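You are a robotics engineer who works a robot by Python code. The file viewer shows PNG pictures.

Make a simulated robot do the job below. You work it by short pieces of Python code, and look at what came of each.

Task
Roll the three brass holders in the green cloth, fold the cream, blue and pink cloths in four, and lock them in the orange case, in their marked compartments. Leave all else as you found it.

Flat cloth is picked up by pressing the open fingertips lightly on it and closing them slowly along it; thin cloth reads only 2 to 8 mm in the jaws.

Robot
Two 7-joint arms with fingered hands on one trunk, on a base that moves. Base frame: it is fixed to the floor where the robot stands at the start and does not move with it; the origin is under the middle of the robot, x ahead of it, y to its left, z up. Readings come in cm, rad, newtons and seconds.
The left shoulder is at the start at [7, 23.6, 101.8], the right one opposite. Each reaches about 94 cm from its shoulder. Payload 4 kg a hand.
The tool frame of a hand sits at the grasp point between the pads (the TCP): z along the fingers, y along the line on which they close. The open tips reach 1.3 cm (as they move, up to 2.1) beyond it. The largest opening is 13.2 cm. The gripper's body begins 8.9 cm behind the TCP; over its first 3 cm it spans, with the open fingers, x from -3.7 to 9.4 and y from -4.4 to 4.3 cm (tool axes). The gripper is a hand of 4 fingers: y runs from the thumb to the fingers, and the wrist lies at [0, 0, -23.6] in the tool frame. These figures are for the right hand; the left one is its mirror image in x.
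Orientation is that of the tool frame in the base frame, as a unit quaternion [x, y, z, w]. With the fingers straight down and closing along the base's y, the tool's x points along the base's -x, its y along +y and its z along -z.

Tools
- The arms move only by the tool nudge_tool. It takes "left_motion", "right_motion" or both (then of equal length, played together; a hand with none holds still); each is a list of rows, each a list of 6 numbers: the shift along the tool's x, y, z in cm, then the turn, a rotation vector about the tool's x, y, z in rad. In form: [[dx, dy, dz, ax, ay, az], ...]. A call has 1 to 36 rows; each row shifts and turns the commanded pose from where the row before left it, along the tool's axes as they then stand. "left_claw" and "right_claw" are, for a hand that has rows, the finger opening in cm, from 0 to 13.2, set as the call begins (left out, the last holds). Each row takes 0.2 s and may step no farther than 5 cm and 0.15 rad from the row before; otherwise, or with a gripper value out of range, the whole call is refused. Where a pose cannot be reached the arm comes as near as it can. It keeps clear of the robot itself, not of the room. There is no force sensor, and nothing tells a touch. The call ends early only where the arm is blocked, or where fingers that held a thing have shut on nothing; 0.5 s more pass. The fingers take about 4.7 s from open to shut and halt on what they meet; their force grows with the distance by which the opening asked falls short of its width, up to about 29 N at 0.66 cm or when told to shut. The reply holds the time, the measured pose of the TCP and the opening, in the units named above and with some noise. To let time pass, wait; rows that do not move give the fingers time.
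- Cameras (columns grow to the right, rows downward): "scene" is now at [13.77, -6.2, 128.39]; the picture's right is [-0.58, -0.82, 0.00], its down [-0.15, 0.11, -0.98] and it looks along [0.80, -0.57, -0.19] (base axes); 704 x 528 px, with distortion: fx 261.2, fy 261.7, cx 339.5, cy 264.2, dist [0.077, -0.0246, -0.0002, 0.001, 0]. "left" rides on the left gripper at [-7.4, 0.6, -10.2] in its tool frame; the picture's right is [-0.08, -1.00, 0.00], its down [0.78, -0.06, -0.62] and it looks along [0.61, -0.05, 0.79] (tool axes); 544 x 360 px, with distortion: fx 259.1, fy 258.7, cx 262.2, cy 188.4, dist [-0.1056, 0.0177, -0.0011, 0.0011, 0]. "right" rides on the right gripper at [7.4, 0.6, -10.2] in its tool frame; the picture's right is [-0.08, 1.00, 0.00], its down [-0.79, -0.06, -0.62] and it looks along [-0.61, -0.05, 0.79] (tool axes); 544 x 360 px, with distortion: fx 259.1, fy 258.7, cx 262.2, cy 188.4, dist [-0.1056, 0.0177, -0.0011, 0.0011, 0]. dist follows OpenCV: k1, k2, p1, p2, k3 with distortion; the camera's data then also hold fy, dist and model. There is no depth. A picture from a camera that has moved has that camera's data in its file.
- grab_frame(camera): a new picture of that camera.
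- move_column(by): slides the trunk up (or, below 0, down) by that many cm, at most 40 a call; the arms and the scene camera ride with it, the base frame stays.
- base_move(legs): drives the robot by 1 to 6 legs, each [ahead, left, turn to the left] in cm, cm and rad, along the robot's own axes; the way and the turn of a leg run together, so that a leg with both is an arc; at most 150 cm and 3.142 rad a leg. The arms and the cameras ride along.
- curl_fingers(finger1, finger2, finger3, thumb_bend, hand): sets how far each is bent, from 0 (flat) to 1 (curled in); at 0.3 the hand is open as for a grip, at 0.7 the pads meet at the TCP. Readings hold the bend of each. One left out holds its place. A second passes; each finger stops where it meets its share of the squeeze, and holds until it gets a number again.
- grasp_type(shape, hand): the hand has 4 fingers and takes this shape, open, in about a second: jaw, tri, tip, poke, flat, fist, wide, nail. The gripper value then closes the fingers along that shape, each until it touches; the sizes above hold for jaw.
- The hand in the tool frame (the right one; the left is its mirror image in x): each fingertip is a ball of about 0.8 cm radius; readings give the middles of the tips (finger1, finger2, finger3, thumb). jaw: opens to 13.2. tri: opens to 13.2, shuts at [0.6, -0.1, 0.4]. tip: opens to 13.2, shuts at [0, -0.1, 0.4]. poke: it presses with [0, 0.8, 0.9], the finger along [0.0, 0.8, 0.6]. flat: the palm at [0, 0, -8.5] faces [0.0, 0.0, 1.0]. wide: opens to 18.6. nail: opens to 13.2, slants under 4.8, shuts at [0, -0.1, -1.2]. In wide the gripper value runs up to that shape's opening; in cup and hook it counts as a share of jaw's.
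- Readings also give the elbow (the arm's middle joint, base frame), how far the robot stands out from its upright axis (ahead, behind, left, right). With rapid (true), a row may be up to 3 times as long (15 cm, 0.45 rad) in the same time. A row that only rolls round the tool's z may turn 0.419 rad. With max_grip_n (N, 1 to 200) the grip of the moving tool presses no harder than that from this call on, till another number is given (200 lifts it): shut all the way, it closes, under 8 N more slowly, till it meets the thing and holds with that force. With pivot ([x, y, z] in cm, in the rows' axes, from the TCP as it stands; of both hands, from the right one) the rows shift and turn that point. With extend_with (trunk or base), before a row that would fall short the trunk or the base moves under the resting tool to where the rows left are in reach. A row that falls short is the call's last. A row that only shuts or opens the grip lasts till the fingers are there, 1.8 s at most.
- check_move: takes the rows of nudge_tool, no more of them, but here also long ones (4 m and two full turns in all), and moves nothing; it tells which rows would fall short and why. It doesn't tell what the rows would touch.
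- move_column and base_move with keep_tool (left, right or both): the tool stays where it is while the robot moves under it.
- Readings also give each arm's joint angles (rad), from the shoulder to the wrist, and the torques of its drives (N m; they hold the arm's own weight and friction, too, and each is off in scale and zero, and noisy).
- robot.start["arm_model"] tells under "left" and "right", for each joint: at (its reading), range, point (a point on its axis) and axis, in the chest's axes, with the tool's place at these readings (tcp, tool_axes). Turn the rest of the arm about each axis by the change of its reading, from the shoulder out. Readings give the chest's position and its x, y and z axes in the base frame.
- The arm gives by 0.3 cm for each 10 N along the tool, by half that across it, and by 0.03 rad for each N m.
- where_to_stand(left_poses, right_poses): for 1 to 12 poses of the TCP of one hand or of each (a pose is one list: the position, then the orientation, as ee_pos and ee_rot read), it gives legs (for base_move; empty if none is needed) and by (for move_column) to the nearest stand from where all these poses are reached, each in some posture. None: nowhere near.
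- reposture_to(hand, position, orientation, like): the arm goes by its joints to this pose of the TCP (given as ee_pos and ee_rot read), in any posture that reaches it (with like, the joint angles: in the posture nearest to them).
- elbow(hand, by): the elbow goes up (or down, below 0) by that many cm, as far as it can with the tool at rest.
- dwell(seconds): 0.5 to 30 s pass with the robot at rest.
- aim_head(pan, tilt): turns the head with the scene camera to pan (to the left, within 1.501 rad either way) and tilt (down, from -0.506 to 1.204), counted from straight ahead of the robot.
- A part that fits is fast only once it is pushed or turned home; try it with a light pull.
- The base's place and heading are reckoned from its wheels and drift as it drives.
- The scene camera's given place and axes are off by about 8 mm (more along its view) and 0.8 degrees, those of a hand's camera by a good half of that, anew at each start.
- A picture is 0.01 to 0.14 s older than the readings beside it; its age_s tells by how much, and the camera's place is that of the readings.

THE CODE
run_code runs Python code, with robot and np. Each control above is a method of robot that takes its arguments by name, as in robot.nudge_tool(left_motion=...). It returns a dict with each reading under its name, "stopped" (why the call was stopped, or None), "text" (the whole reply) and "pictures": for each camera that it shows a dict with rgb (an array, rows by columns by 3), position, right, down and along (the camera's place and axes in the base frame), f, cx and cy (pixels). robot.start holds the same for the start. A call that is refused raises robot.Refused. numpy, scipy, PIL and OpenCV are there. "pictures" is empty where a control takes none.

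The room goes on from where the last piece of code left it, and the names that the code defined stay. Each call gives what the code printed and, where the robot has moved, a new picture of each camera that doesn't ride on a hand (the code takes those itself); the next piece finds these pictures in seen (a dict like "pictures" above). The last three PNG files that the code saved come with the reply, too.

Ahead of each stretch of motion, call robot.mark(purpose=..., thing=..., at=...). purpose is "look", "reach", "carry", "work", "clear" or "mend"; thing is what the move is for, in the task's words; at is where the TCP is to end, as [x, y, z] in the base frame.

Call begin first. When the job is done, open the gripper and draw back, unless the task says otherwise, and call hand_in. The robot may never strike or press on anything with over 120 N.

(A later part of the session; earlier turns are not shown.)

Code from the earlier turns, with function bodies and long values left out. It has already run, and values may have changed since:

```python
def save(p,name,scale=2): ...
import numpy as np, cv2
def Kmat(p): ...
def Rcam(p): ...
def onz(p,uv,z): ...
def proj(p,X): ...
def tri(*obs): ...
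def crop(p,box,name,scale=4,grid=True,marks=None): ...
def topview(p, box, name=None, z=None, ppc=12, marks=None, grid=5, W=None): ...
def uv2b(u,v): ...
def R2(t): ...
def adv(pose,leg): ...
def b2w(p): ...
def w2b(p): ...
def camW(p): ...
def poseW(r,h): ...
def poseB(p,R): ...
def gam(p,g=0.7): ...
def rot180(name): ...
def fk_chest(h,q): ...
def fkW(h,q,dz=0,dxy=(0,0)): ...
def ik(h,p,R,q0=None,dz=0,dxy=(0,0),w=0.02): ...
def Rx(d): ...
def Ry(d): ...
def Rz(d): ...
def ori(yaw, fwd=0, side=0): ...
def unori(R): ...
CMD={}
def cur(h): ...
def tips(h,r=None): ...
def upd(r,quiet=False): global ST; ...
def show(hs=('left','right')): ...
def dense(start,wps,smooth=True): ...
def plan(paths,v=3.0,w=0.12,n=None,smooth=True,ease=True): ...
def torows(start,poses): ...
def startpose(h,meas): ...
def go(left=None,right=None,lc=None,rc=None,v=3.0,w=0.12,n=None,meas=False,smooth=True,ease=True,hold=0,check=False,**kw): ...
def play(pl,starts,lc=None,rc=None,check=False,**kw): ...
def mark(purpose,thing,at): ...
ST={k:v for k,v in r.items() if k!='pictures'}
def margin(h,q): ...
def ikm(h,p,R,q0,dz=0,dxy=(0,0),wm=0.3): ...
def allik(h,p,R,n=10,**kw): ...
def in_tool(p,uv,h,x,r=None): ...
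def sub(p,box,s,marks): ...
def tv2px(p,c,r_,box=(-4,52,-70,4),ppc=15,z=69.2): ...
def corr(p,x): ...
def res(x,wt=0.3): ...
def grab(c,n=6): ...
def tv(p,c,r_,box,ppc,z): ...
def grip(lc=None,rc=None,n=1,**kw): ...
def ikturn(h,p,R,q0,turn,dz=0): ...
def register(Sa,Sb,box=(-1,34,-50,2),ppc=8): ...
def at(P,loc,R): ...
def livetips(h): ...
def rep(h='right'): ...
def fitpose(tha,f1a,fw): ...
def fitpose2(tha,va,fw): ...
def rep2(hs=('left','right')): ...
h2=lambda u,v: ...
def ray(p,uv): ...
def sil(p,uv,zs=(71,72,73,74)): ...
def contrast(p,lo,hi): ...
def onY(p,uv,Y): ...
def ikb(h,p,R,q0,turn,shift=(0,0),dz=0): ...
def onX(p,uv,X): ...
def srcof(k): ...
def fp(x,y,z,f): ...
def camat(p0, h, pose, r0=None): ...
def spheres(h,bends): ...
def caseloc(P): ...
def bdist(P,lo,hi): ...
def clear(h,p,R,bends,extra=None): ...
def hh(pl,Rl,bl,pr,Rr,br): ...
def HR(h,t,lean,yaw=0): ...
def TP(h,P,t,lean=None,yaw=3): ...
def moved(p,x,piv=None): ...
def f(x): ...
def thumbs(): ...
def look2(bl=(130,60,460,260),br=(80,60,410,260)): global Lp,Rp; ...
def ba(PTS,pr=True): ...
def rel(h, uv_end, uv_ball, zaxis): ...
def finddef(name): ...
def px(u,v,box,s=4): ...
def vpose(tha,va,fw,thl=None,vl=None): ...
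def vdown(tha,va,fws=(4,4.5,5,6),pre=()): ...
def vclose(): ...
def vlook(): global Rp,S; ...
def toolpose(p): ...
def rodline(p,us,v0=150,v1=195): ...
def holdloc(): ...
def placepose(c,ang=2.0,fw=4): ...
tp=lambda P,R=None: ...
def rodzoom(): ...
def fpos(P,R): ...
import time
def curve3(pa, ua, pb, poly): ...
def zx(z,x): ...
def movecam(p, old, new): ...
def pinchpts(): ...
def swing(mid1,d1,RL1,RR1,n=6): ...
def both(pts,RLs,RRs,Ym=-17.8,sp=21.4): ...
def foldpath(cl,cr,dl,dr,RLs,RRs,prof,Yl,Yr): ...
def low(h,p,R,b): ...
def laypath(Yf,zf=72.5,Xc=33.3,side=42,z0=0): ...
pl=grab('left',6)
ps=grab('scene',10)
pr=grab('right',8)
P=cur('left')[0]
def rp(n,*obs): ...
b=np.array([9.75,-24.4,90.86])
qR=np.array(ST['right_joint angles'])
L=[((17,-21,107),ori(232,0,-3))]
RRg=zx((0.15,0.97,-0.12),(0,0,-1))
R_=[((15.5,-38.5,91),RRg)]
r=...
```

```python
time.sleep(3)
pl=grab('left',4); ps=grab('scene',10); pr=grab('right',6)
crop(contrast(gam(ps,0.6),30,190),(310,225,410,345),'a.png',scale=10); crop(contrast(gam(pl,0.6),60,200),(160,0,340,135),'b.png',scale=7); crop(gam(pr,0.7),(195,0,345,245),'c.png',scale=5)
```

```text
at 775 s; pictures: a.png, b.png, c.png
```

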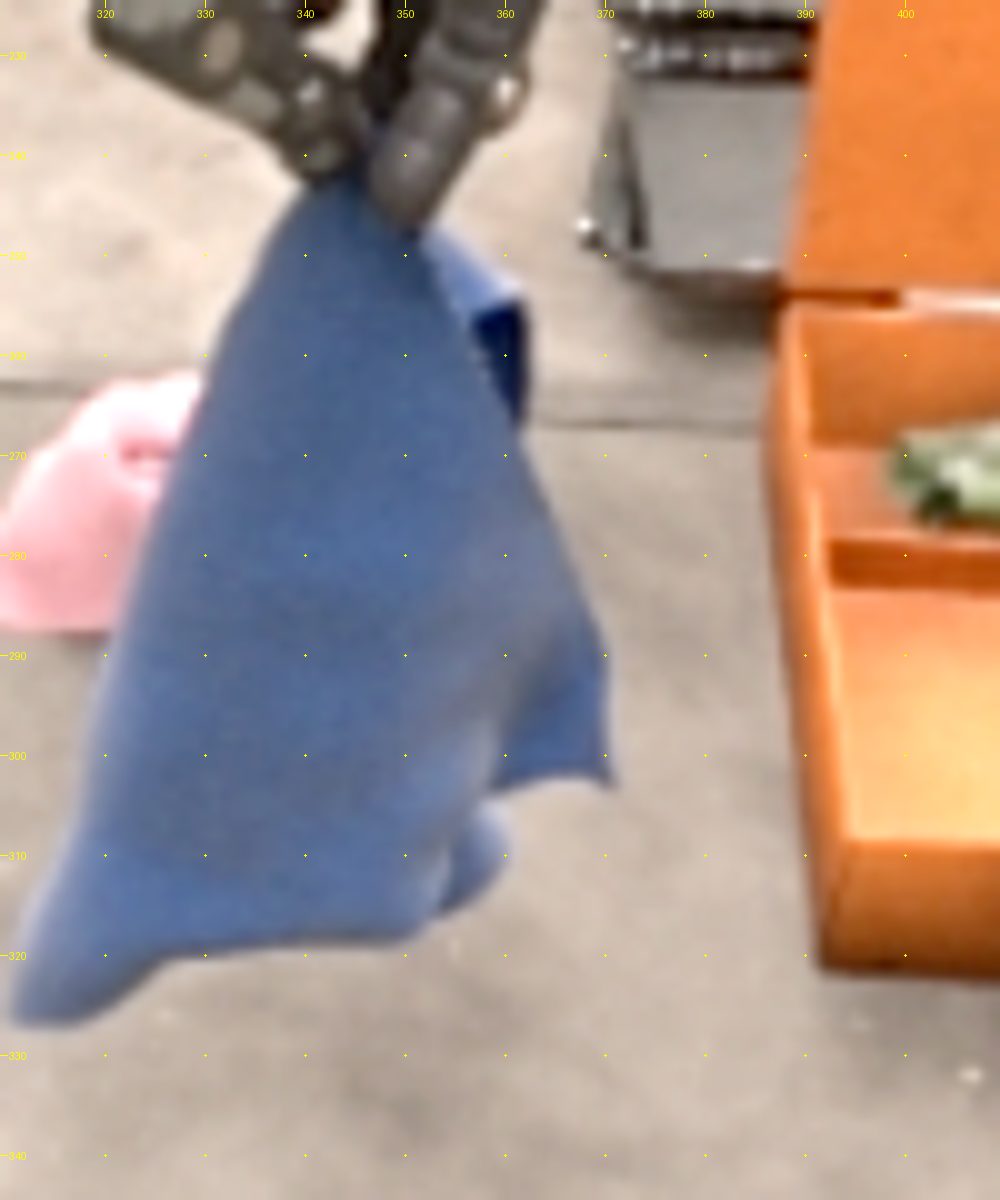

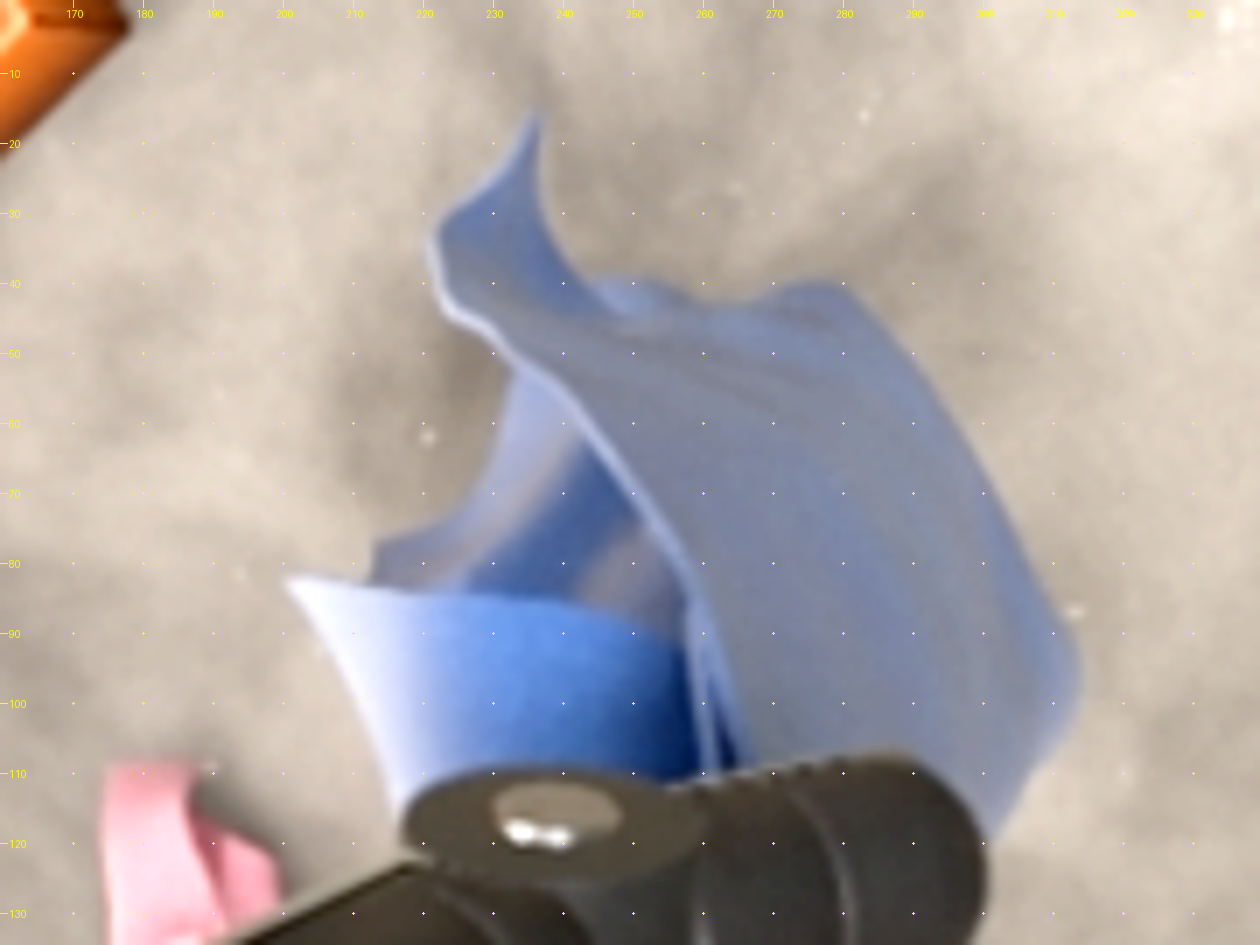

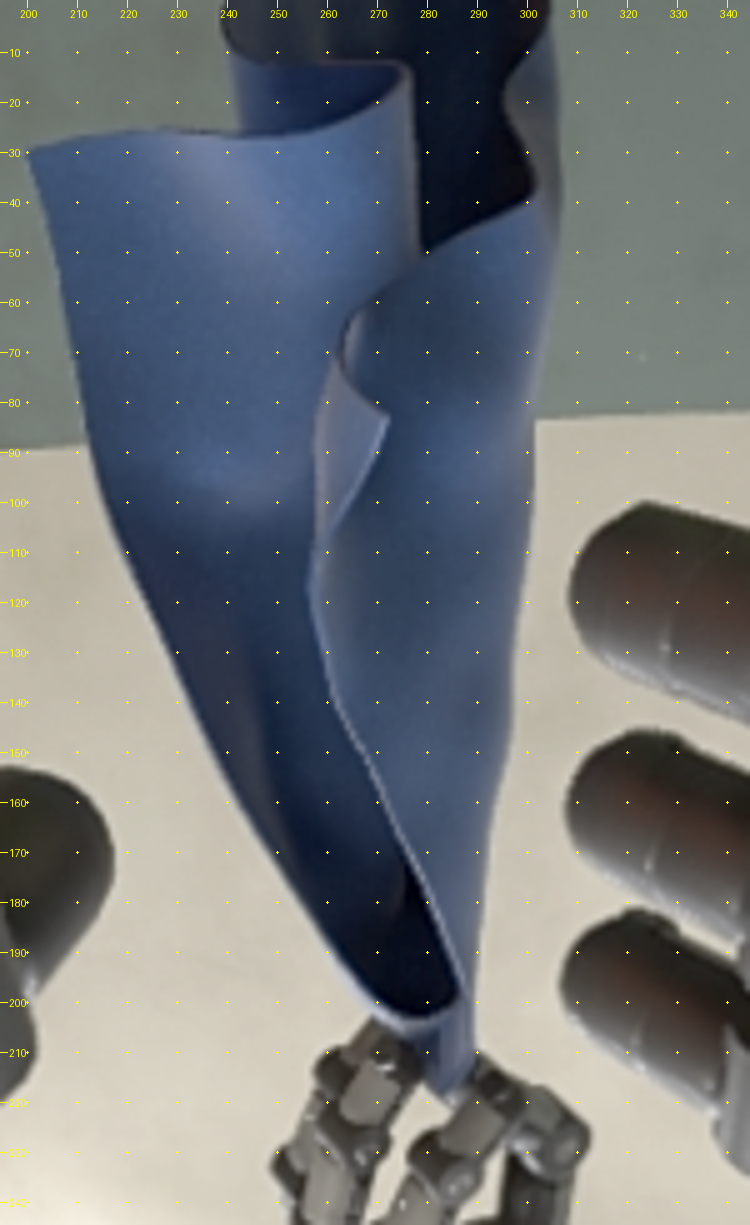

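```python
S,e=tri((pr,(272.5,83)),(ps,(371.3,303.3))); print(S,e,tri((pr,(272.5,83)),(ps,(371.3,303.3)),(pl,(236,15))))
h1r=[(272.5,83),(268,94),(260,107),(257,118),(261,140)]; h2r=[(272.5,83),(266,78),(263,70),(266,61),(279,50),(301,39)]
for u in [(370.3,298),(370.3,293),(369.5,288),(366,280)]: print('h1',curve3(ps,u,pr,h1r))
for u in [(368,302.3),(365,302),(361,303)]: print('h2',curve3(ps,u,pr,h2r))
```

```text
[ 16.32 -27.89  88.73] [1.2, 0.4] (array([ 16.23, -28.15,  88.73]), [1.3, 1.3, 3.4])
h1 (array([ 16.98, -27.58,  89.92]), 0.2)
h1 (array([ 17.61, -27.5 ,  90.91]), 0.0)
h1 (array([ 17.88, -27.21,  92.26]), 0.2)
h1 (array([ 18.21, -26.26,  94.42]), 3.9)
h2 (array([ 16.93, -27.19,  88.4 ]), 0.9)
h2 (array([ 16.78, -26.49,  88.61]), 0.0)
h2 (array([ 17.21, -25.63,  87.61]), 0.1)
at 775 s; pictures: none, as the robot has not moved
```

```python
def zy(z,y):
    z=np.array(z,float); z/=np.linalg.norm(z); y=np.array(y,float); y=y-z*(y@z); y/=np.linalg.norm(y); return np.stack([np.cross(y,z),y,z],1)
RRg=zy((0.33,0.93,-0.08),(-0.87,0.33,0.3))
T=np.array([17.35,-26.55,89.45]); G=T-0.5*RRg[:,2]
w=[(G-4*RRg[:,2],RRg),(G,RRg,1.0)]
r=go(right=w,v=2,check=True)
if 'every row' in r['text']:
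    mark('reach','blue cloth',G)
    r=go(right=w,v=2,rc=3.2,hold=1); show(['right'])
    pl=grab('left',3); ps=grab('scene',6); pr=grab('right',3)
    crop(gam(ps,0.6),(330,260,430,340),'a.png',scale=10); crop(gam(pr,0.6),(170,70,370,270),'b.png',scale=5); crop(gam(pl),(160,0,340,135),'c.png',scale=6)
```

```text
9 rows: every row is in reach
right fingertips at the last pose, as now bent (base frame): [[69.4, -34.4, 88.3], [69.8, -33.7, 90.4], [70.1, -33.1, 92.6], [74.1, -29.6, 88.5]]
right [ 17.24 -27.02  89.56] [70.4 19.3 85. ] w 3.26 q [1.159, 1.11, -1.833, 1.969, 0.298, 0.319, -0.147] tau [13.45, 3.14, 8.4, 3.14, 1.83, 0.52, -0.16]
   tips [[14.51, -25.64, 88.07], [15.31, -25.72, 90.34], [15.97, -25.83, 92.5], [19.61, -27.59, 88.67]] bend [0.6, 0.6, 0.6, 0.6]
t 777.0 chest z 115.72
at 777 s; pictures: scene, a.png, b.png, c.png
```

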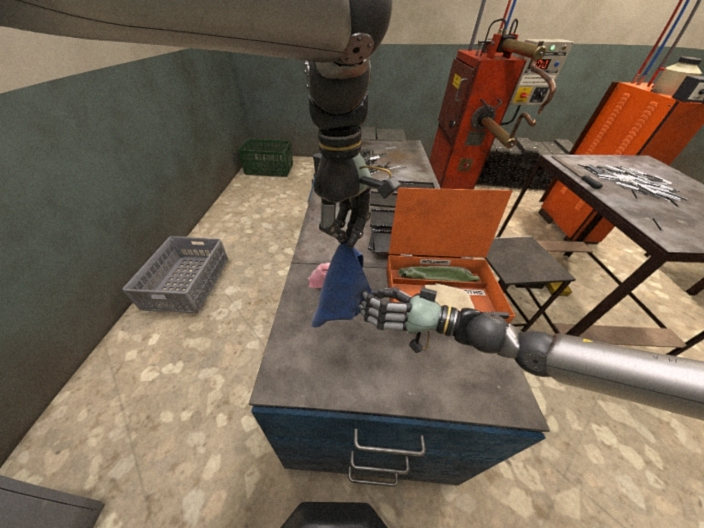

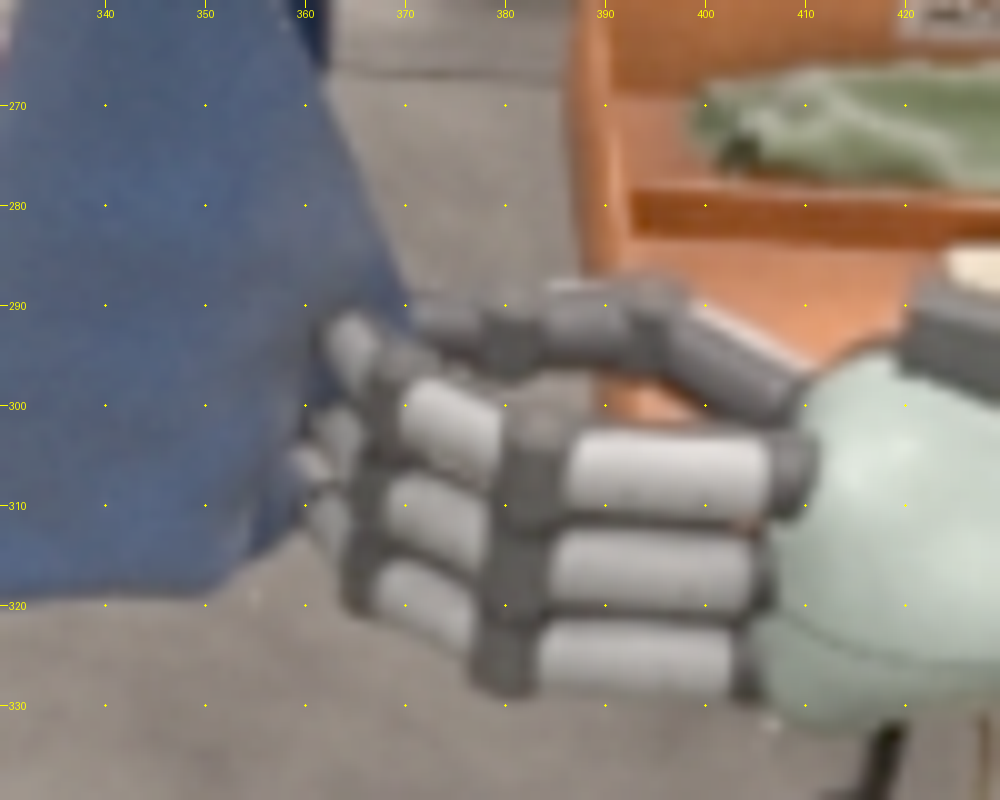

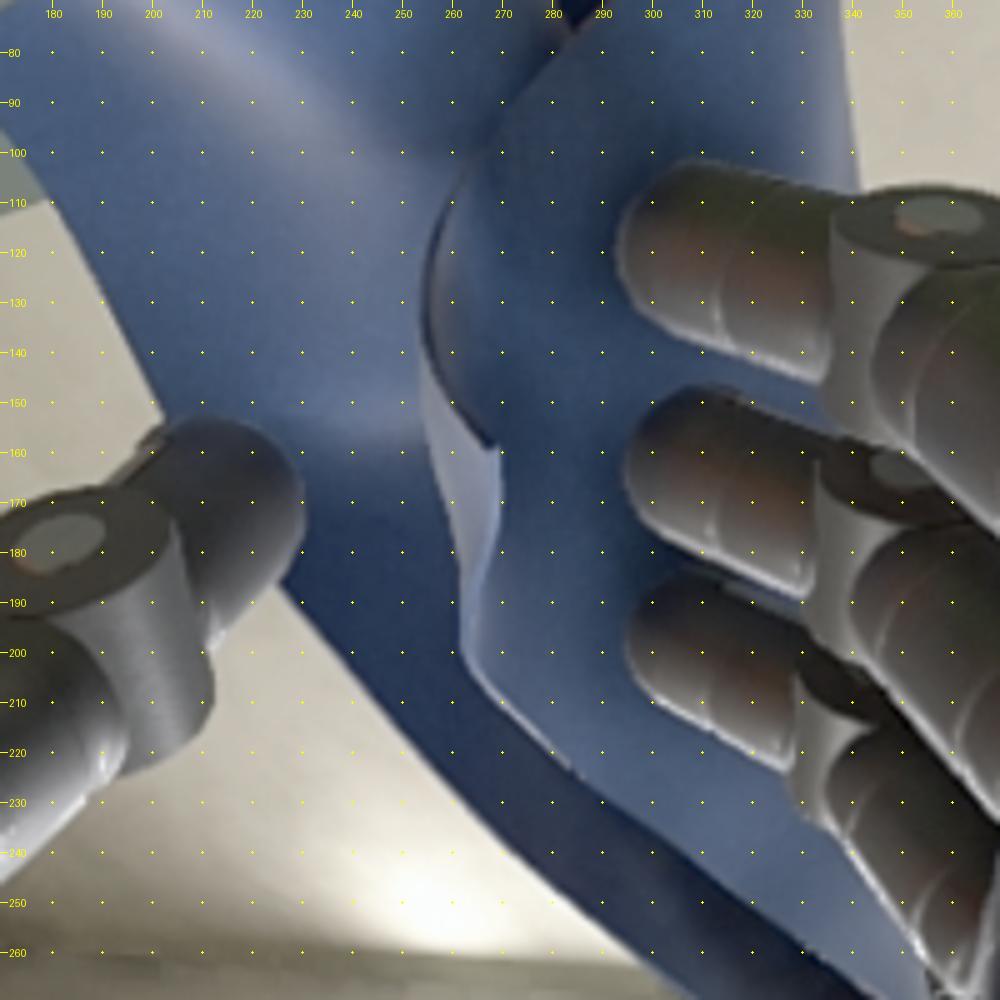

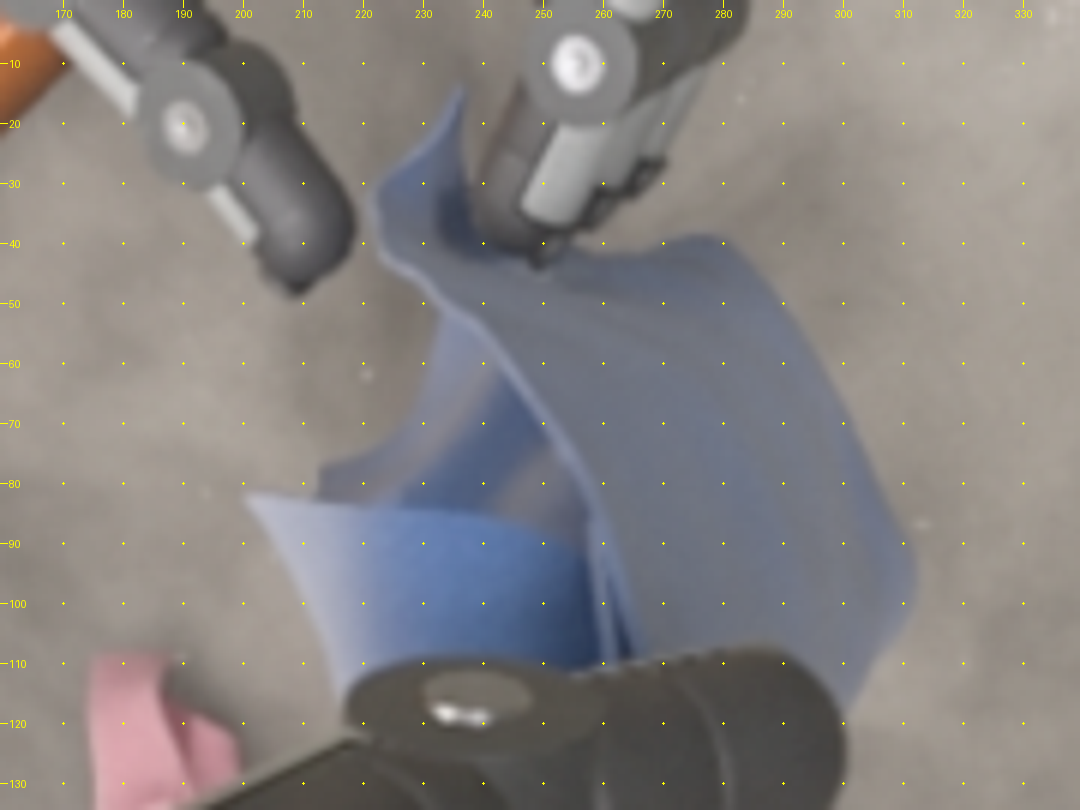

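```python
r=grip(rc=0,n=8,max_grip_n=12); print(ST['right_bend'])
oR=np.array([0,0,0.6])
L,R_=swing((16,-18.5,101),(0,17.2,0),ori(175,0,-25),ori(90,0,18))
print([hh(l[0],l[1],[.75,.7,.75,.7],r[0],r[1],[.75,.7,.75,.7]) for l,r in zip(L,R_)])
r=go(left=L,right=R_,v=2,w=0.11,check=True)
if 'every row' in r['text']:
    mark('work','blue cloth',R_[-1][0])
    r=go(left=L,right=R_,v=2,w=0.11,hold=1); show()
    pl=grab('left',2); ps=grab('scene',4); pr=grab('right',2)
    crop(gam(ps,0.6),(250,200,450,400),'a.png',scale=5); save(gam(pr,0.6),'c.png')
```

```text
[0.76, 0.69, 0.74, 0.7]
[13.7, 13.8, 13.7, 13.3, 12.8, 12.4]
13 rows: every row is in reach
left fingertips at the last pose, as now bent (base frame): [[54.4, -27.9, 101.0], [57.1, -26.8, 101.4], [56.9, -24.0, 101.4], [55.7, -26.0, 101.3]]
right fingertips at the last pose, as now bent (base frame): [[74.1, -33.5, 100.7], [71.4, -33.8, 100.9], [69.9, -32.0, 102.0], [72.0, -32.7, 101.3]]
left [ 16.06  -9.69 101.62] [175.2   0.2 -24.8] w 0.0 q [2.304, 0.632, -2.183, 1.806, -0.82, 0.705, 1.192] tau [18.02, -3.01, 9.25, -4.52, 0.73, 0.35, 0.09]
   tips [[13.79, -9.1, 101.0], [15.92, -11.05, 101.41], [18.37, -9.69, 101.4], [16.11, -9.48, 101.35]] bend [0.75, 0.66, 0.74, 0.7]
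right [ 16.07 -27.2  101.54] [90.  -0.1 17.7] w 0.0 q [2.128, 0.588, -1.843, 1.822, -1.166, 0.524, -0.15] tau [17.97, -0.97, 8.66, -2.95, 0.59, 0.02, -0.15]
   tips [[16.66, -29.3, 100.62], [15.21, -26.97, 100.9], [16.41, -24.96, 101.96], [16.53, -27.04, 101.21]] bend [0.76, 0.69, 0.74, 0.7]
t 784.7 chest z 115.69
at 786 s; pictures: scene, a.png, c.png
```

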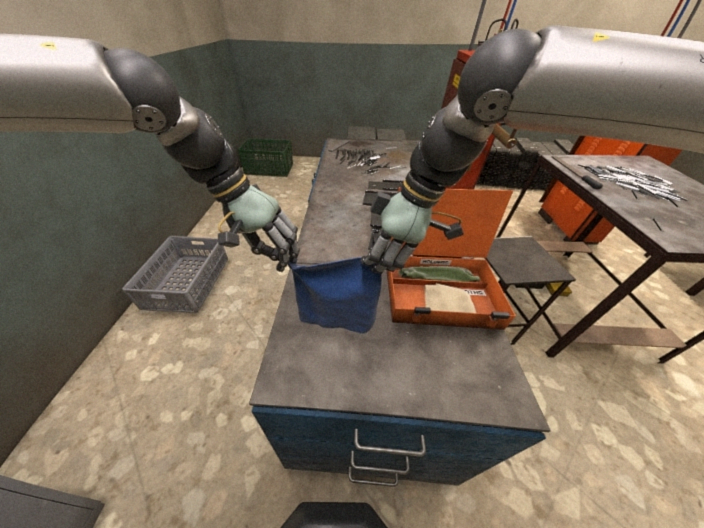

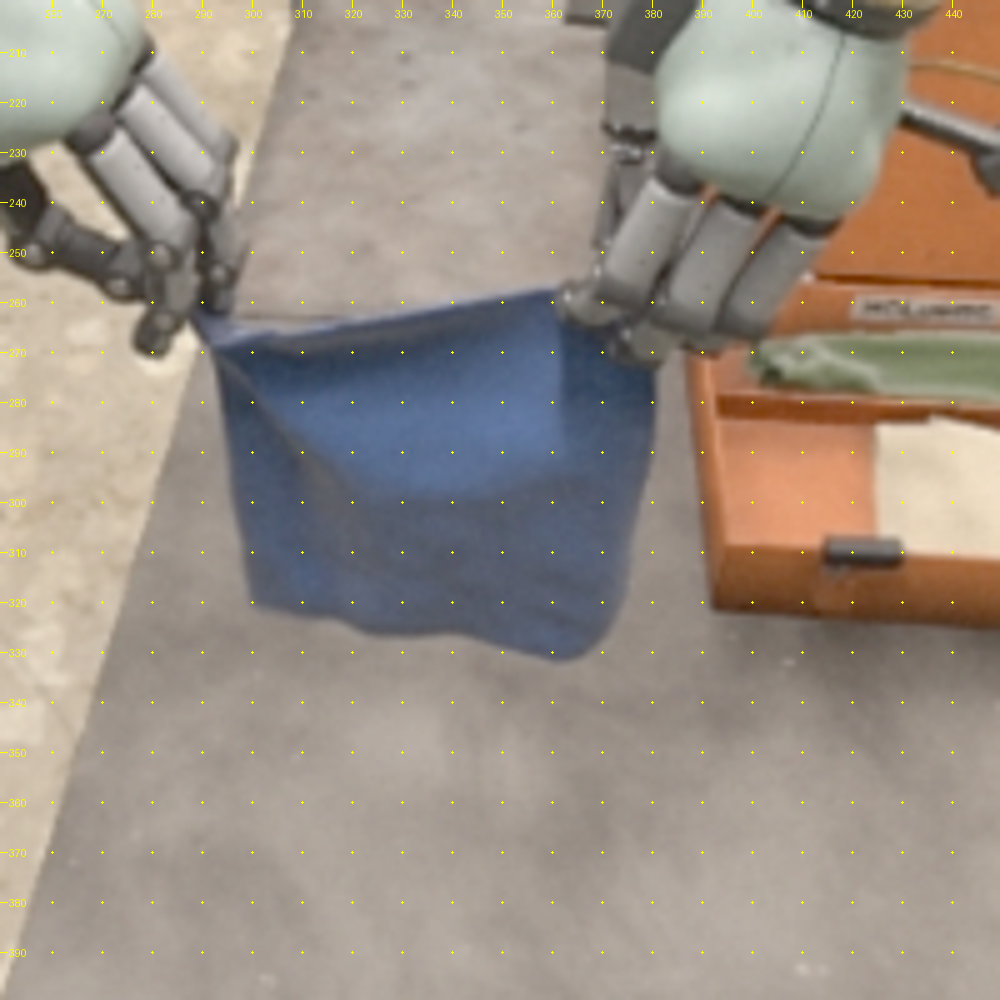

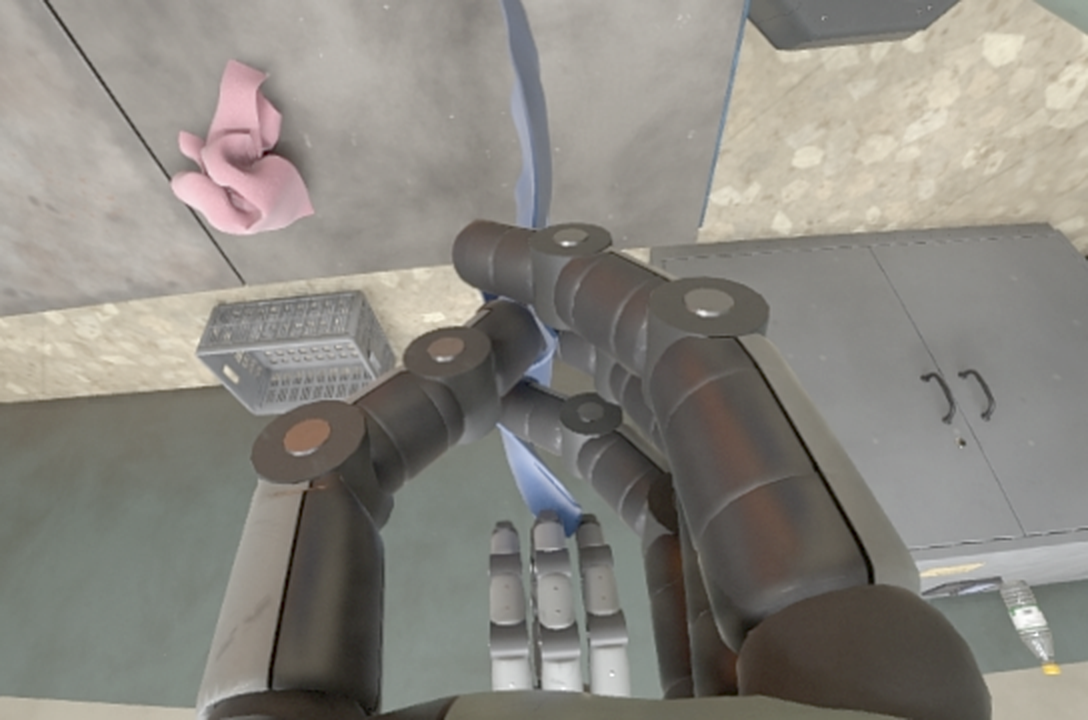

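```python
pL,RL_=CMD['left']; pR,RR_=CMD['right']
L=[(pL+[0,0.3,0.1],RL_,0.15),((15.8,-6,98),ori(150,0,-42)),((15.3,-4,92),ori(115,0,-62)),((15,-5,87.5),ori(90,0,-78))]
R_=[(pR+[0,0.3,0.1],RR_,0.15),((16.2,-27,104),ori(90,0,16)),((16.5,-27,106.5),ori(90,0,14)),((16.5,-27,107.5),ori(90,0,12))]
r=go(left=L,right=R_,v=2.2,w=0.13,check=True)
if 'every row' in r['text']:
    mark('reach','blue cloth',(15,-20,85))
    r=go(left=L,right=R_,v=2.2,w=0.13,lc=4.5,hold=4); show()
time.sleep(3)
```

```text
17 rows: every row is in reach
left fingertips at the last pose, as now bent (base frame): [[51.3, -24.5, 85.2], [51.4, -26.5, 87.4], [51.9, -25.2, 89.8], [51.5, -24.9, 87.5]]
right fingertips at the last pose, as now bent (base frame): [[74.1, -32.9, 106.9], [71.3, -33.3, 106.8], [69.8, -31.4, 107.7], [72.0, -32.1, 107.2]]
left [15.06 -4.94 87.55] [ 90.   -0.  -78.1] w 4.51 q [1.491, 1.012, -2.11, 1.564, 0.115, 1.031, -0.454] tau [17.18, 0.9, 9.28, 0.1, 1.59, 0.54, 0.02]
   tips [[12.06, -4.9, 85.19], [11.99, -5.46, 87.41], [12.06, -5.92, 89.7], [18.21, -5.17, 87.5]] bend [0.56, 0.56, 0.57, 0.56]
right [ 16.52 -26.9  107.55] [90.1 -0.  11.7] w 0.0 q [2.335, 0.436, -1.977, 1.696, -1.189, 0.719, -0.175] tau [18.32, -0.54, 7.33, -4.16, 0.43, 0.02, -0.1]
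   tips [[17.12, -29.08, 106.85], [15.66, -26.75, 106.89], [16.98, -24.67, 107.83], [16.98, -26.78, 107.21]] bend [0.76, 0.69, 0.75, 0.7]
t 791.3 chest z 115.81
at 791 s; pictures: scene
```

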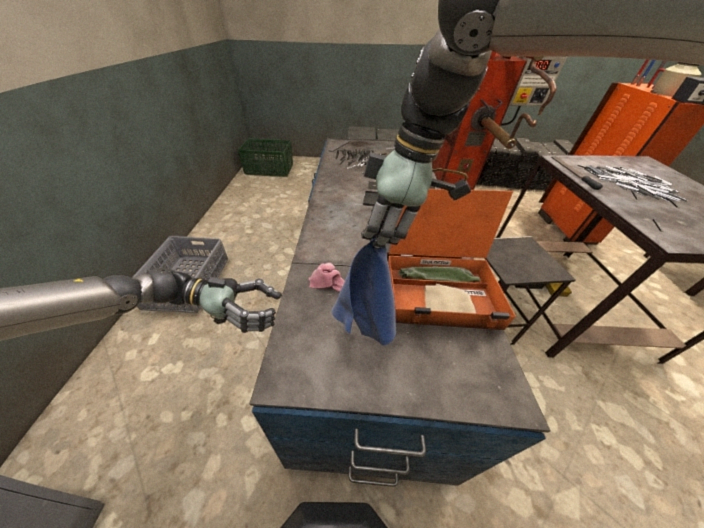

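```python
time.sleep(3)
pl=grab('left',4); ps=grab('scene',10); pr=grab('right',4)
crop(contrast(gam(ps,0.6),30,190),(320,235,420,365),'a.png',scale=9); crop(gam(pl,0.6),(190,0,340,250),'b.png',scale=5); save(gam(pr,0.6),'c.png')
```

```text
at 796 s; pictures: a.png, b.png, c.png
```

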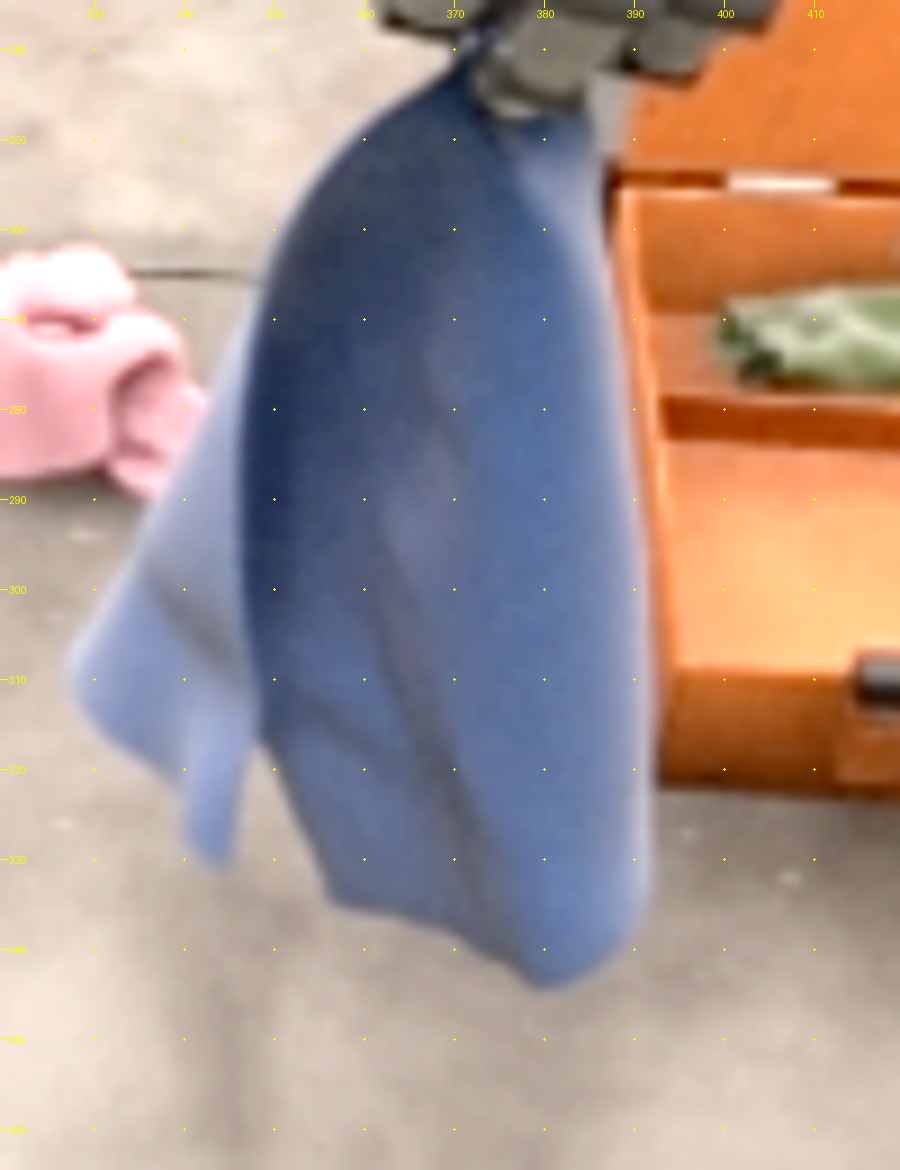

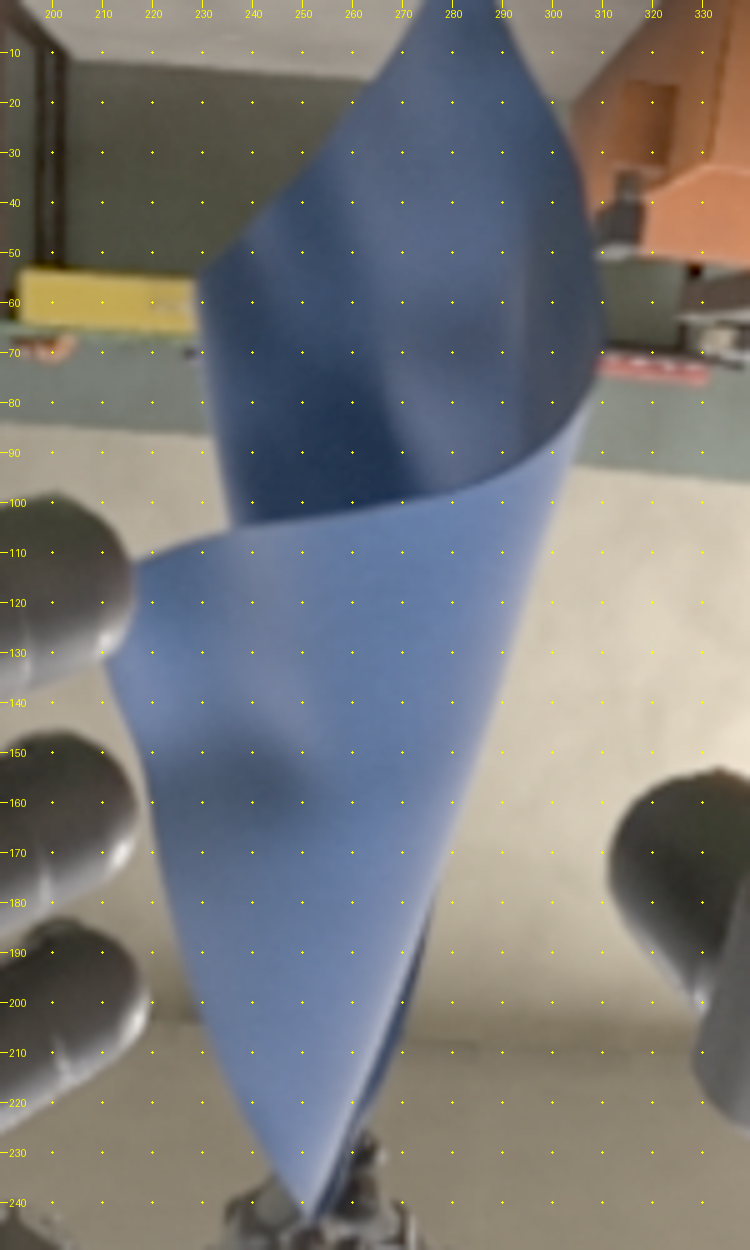

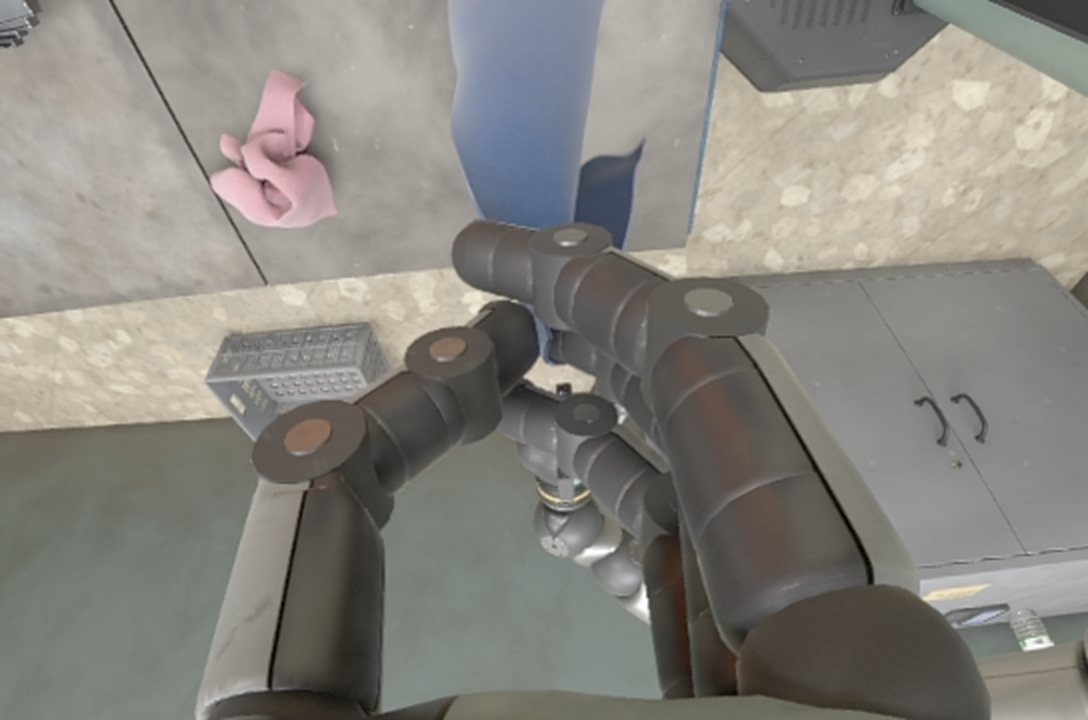

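```python
S,e=tri((pr,(321.5,70)),(ps,(348.5,316))); print(S,e,proj(pl,S))
c=cur('right')[0]; ang=-65
c2=np.array([17.5,-27.5,107.5]); S2=c2+Rz(ang)@(S-c); print(S2)
RLg=zx((0.4,-0.9,-0.12),(0,0,1))
L=[(S2-9*RLg[:,2]+[0,0,1.0],RLg)]; R_=[(c2,ori(90+ang,0,5))]
r=go(left=L,right=R_,w=0.08,check=True)
if 'every row' in r['text']:
    r=go(left=L,right=R_,w=0.08,hold=6); show()
time.sleep(3)
```

```text
[ 10.66 -23.2   90.83] [6.3, 3.0] [[220.11 137.79]]
[ 18.38 -20.63  90.78]
16 rows: every row is in reach
left fingertips at the last pose, as now bent (base frame): [[58.1, -31.4, 90.6], [58.4, -31.4, 92.9], [58.7, -31.4, 95.1], [58.2, -25.2, 92.9]]
right fingertips at the last pose, as now bent (base frame): [[73.3, -34.2, 107.2], [71.7, -31.9, 106.9], [73.0, -29.6, 107.4], [73.1, -31.9, 107.2]]
left [ 14.79 -12.4   92.89] [ 93.2  23.9 -82.2] w 4.51 q [1.438, 1.148, -2.047, 2.042, 0.271, 0.337, -0.38] tau [14.57, 1.07, 9.4, 2.04, 2.04, 0.39, 0.04]
   tips [[12.12, -13.77, 90.53], [12.21, -14.14, 92.79], [12.37, -14.35, 95.11], [17.76, -11.32, 92.86]] bend [0.56, 0.56, 0.57, 0.56]
right [ 17.51 -27.37 107.48] [25.2  0.   4.6] w 0.0 q [2.374, 0.307, -2.063, 1.606, -1.241, 0.768, 0.899] tau [17.88, 0.64, 6.47, -4.96, 0.21, 0.04, -0.05]
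   tips [[15.69, -28.85, 107.12], [17.14, -26.54, 106.66], [19.73, -26.82, 107.34], [17.59, -27.72, 107.26]] bend [0.76, 0.68, 0.75, 0.7]
t 804.6 chest z 115.81
at 805 s; pictures: scene
```

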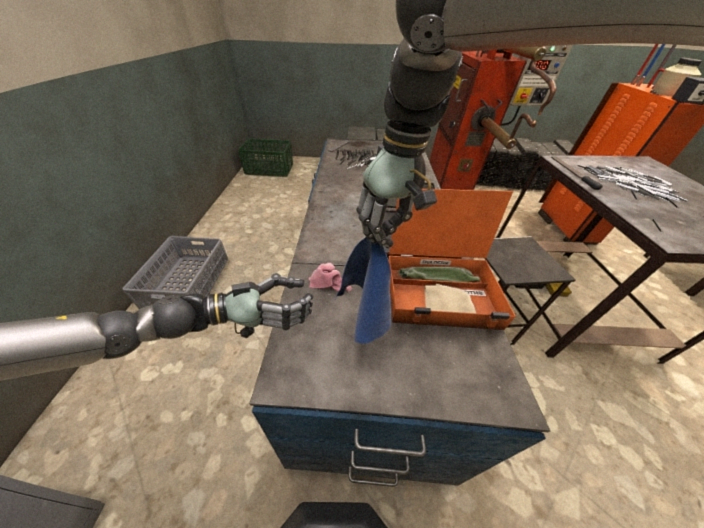

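```python
time.sleep(3)
pl=grab('left',4); ps=grab('scene',10); pr=grab('right',4)
crop(contrast(gam(ps,0.6),30,190),(300,235,420,365),'a.png',scale=9); crop(gam(pl,0.6),(170,0,350,250),'b.png',scale=5); crop(gam(pr,0.6),(180,0,380,140),'c.png',scale=6)
```

```text
at 810 s; pictures: a.png, b.png, c.png
```

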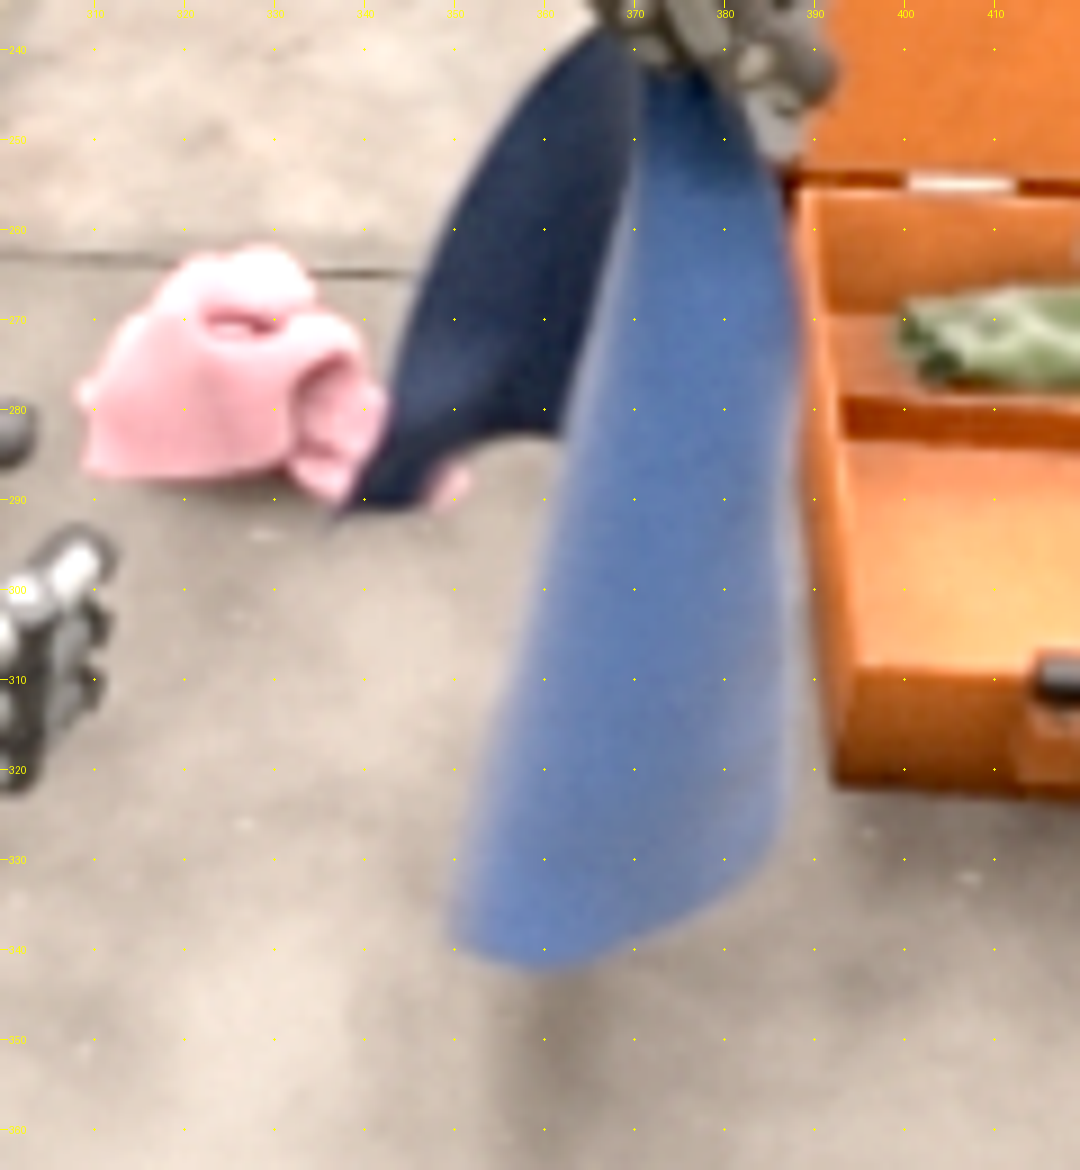

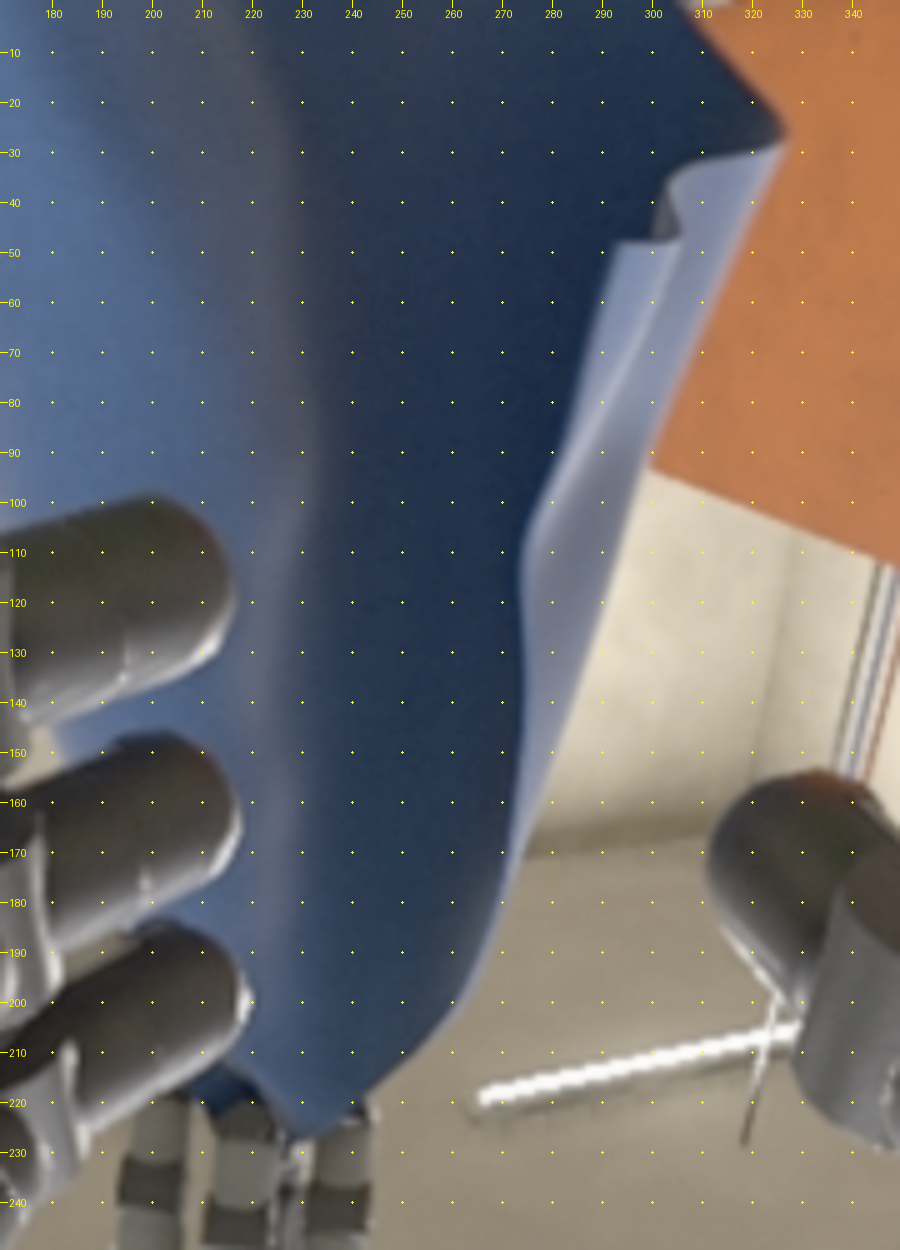

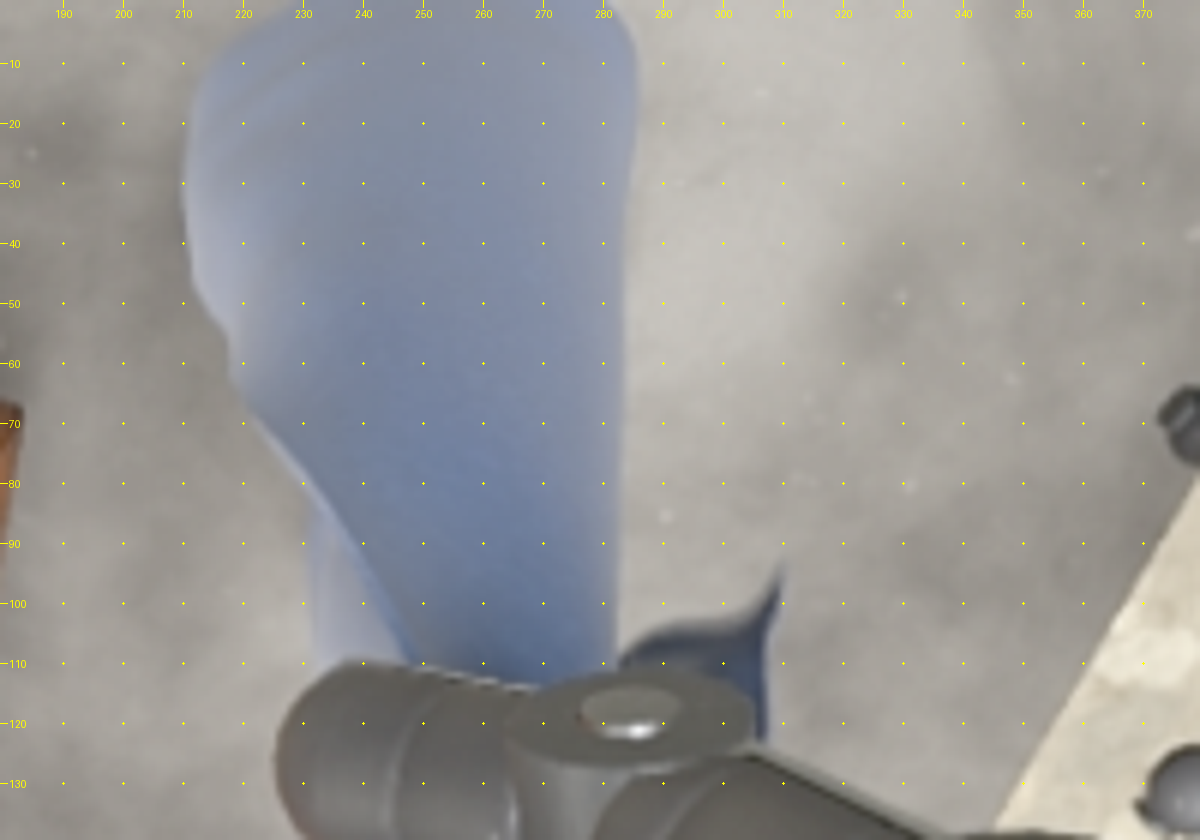

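```python
S,e=tri((pl,(293,47.5)),(ps,(336,293))); print(S,e,tri((pl,(293,47.5)),(ps,(336,293)),(pr,(310,93))))
h1l=[(293,47.5),(287,72),(281,94),(274,110),(274,150)]; h2l=[(293,47.5),(305,47.5),(303,37),(307,32),(326,28)]
for u in [(339,288),(342,282),(344,274)]: print('h1',curve3(ps,u,pl,h1l))
for u in [(341,291.3),(346,291),(349,286),(354,283)]: print('h2',curve3(ps,u,pl,h2l))
```

```text
[ 19.75 -19.32  87.47] [1.2, 0.3] (array([ 19.05, -19.22,  87.52]), [7.6, 2.5, 7.9])
h1 (array([ 19.75, -20.  ,  89.48]), 0.3)
h1 (array([ 19.51, -20.69,  91.89]), 0.0)
h1 (array([ 19.91, -21.07,  94.14]), 0.5)
h2 (array([ 21.08, -20.42,  86.78]), 0.2)
h2 (array([ 20.83, -21.66,  87.32]), 3.2)
h2 (array([ 22.5 , -22.31,  87.36]), 0.1)
h2 (array([ 25.2 , -23.54,  85.64]), 0.3)
at 810 s; pictures: none, as the robot has not moved
```

```python
RLg=zx((0.5,-0.85,-0.12),(0,0,1))
T=np.array([20.4,-20.8,88.5]); G=T-0.5*RLg[:,2]
w=[(G-4*RLg[:,2],RLg),(G,RLg,1.0)]
r=go(left=w,v=2,check=True)
if 'every row' in r['text']:
    mark('reach','blue cloth',G)
    r=go(left=w,v=2,lc=3.2,hold=1); show(['left'])
    pl=grab('left',3); ps=grab('scene',6); pr=grab('right',3)
    crop(gam(ps,0.6),(290,250,390,330),'a.png',scale=10); crop(gam(pl,0.6),(170,70,370,270),'b.png',scale=5); crop(gam(pr,0.6),(260,40,400,140),'c.png',scale=7)
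```

```text
9 rows: every row is in reach
left fingertips at the last pose, as now bent (base frame): [[67.9, -29.5, 86.3], [68.2, -29.5, 88.5], [68.4, -29.5, 90.8], [67.2, -23.4, 88.6]]
left [ 20.13 -20.31  88.56] [ 94.1  30.4 -82.2] w 3.1 q [1.292, 0.853, -1.993, 1.894, 0.401, 0.084, -0.38] tau [16.88, 1.98, 9.85, 2.43, 2.09, 0.33, 0.07]
   tips [[18.15, -21.71, 86.24], [18.3, -21.97, 88.5], [18.47, -22.31, 90.78], [22.56, -19.33, 88.47]] bend [0.6, 0.6, 0.6, 0.61]
t 815.2 chest z 115.85
at 816 s; pictures: scene, a.png, b.png, c.png
```

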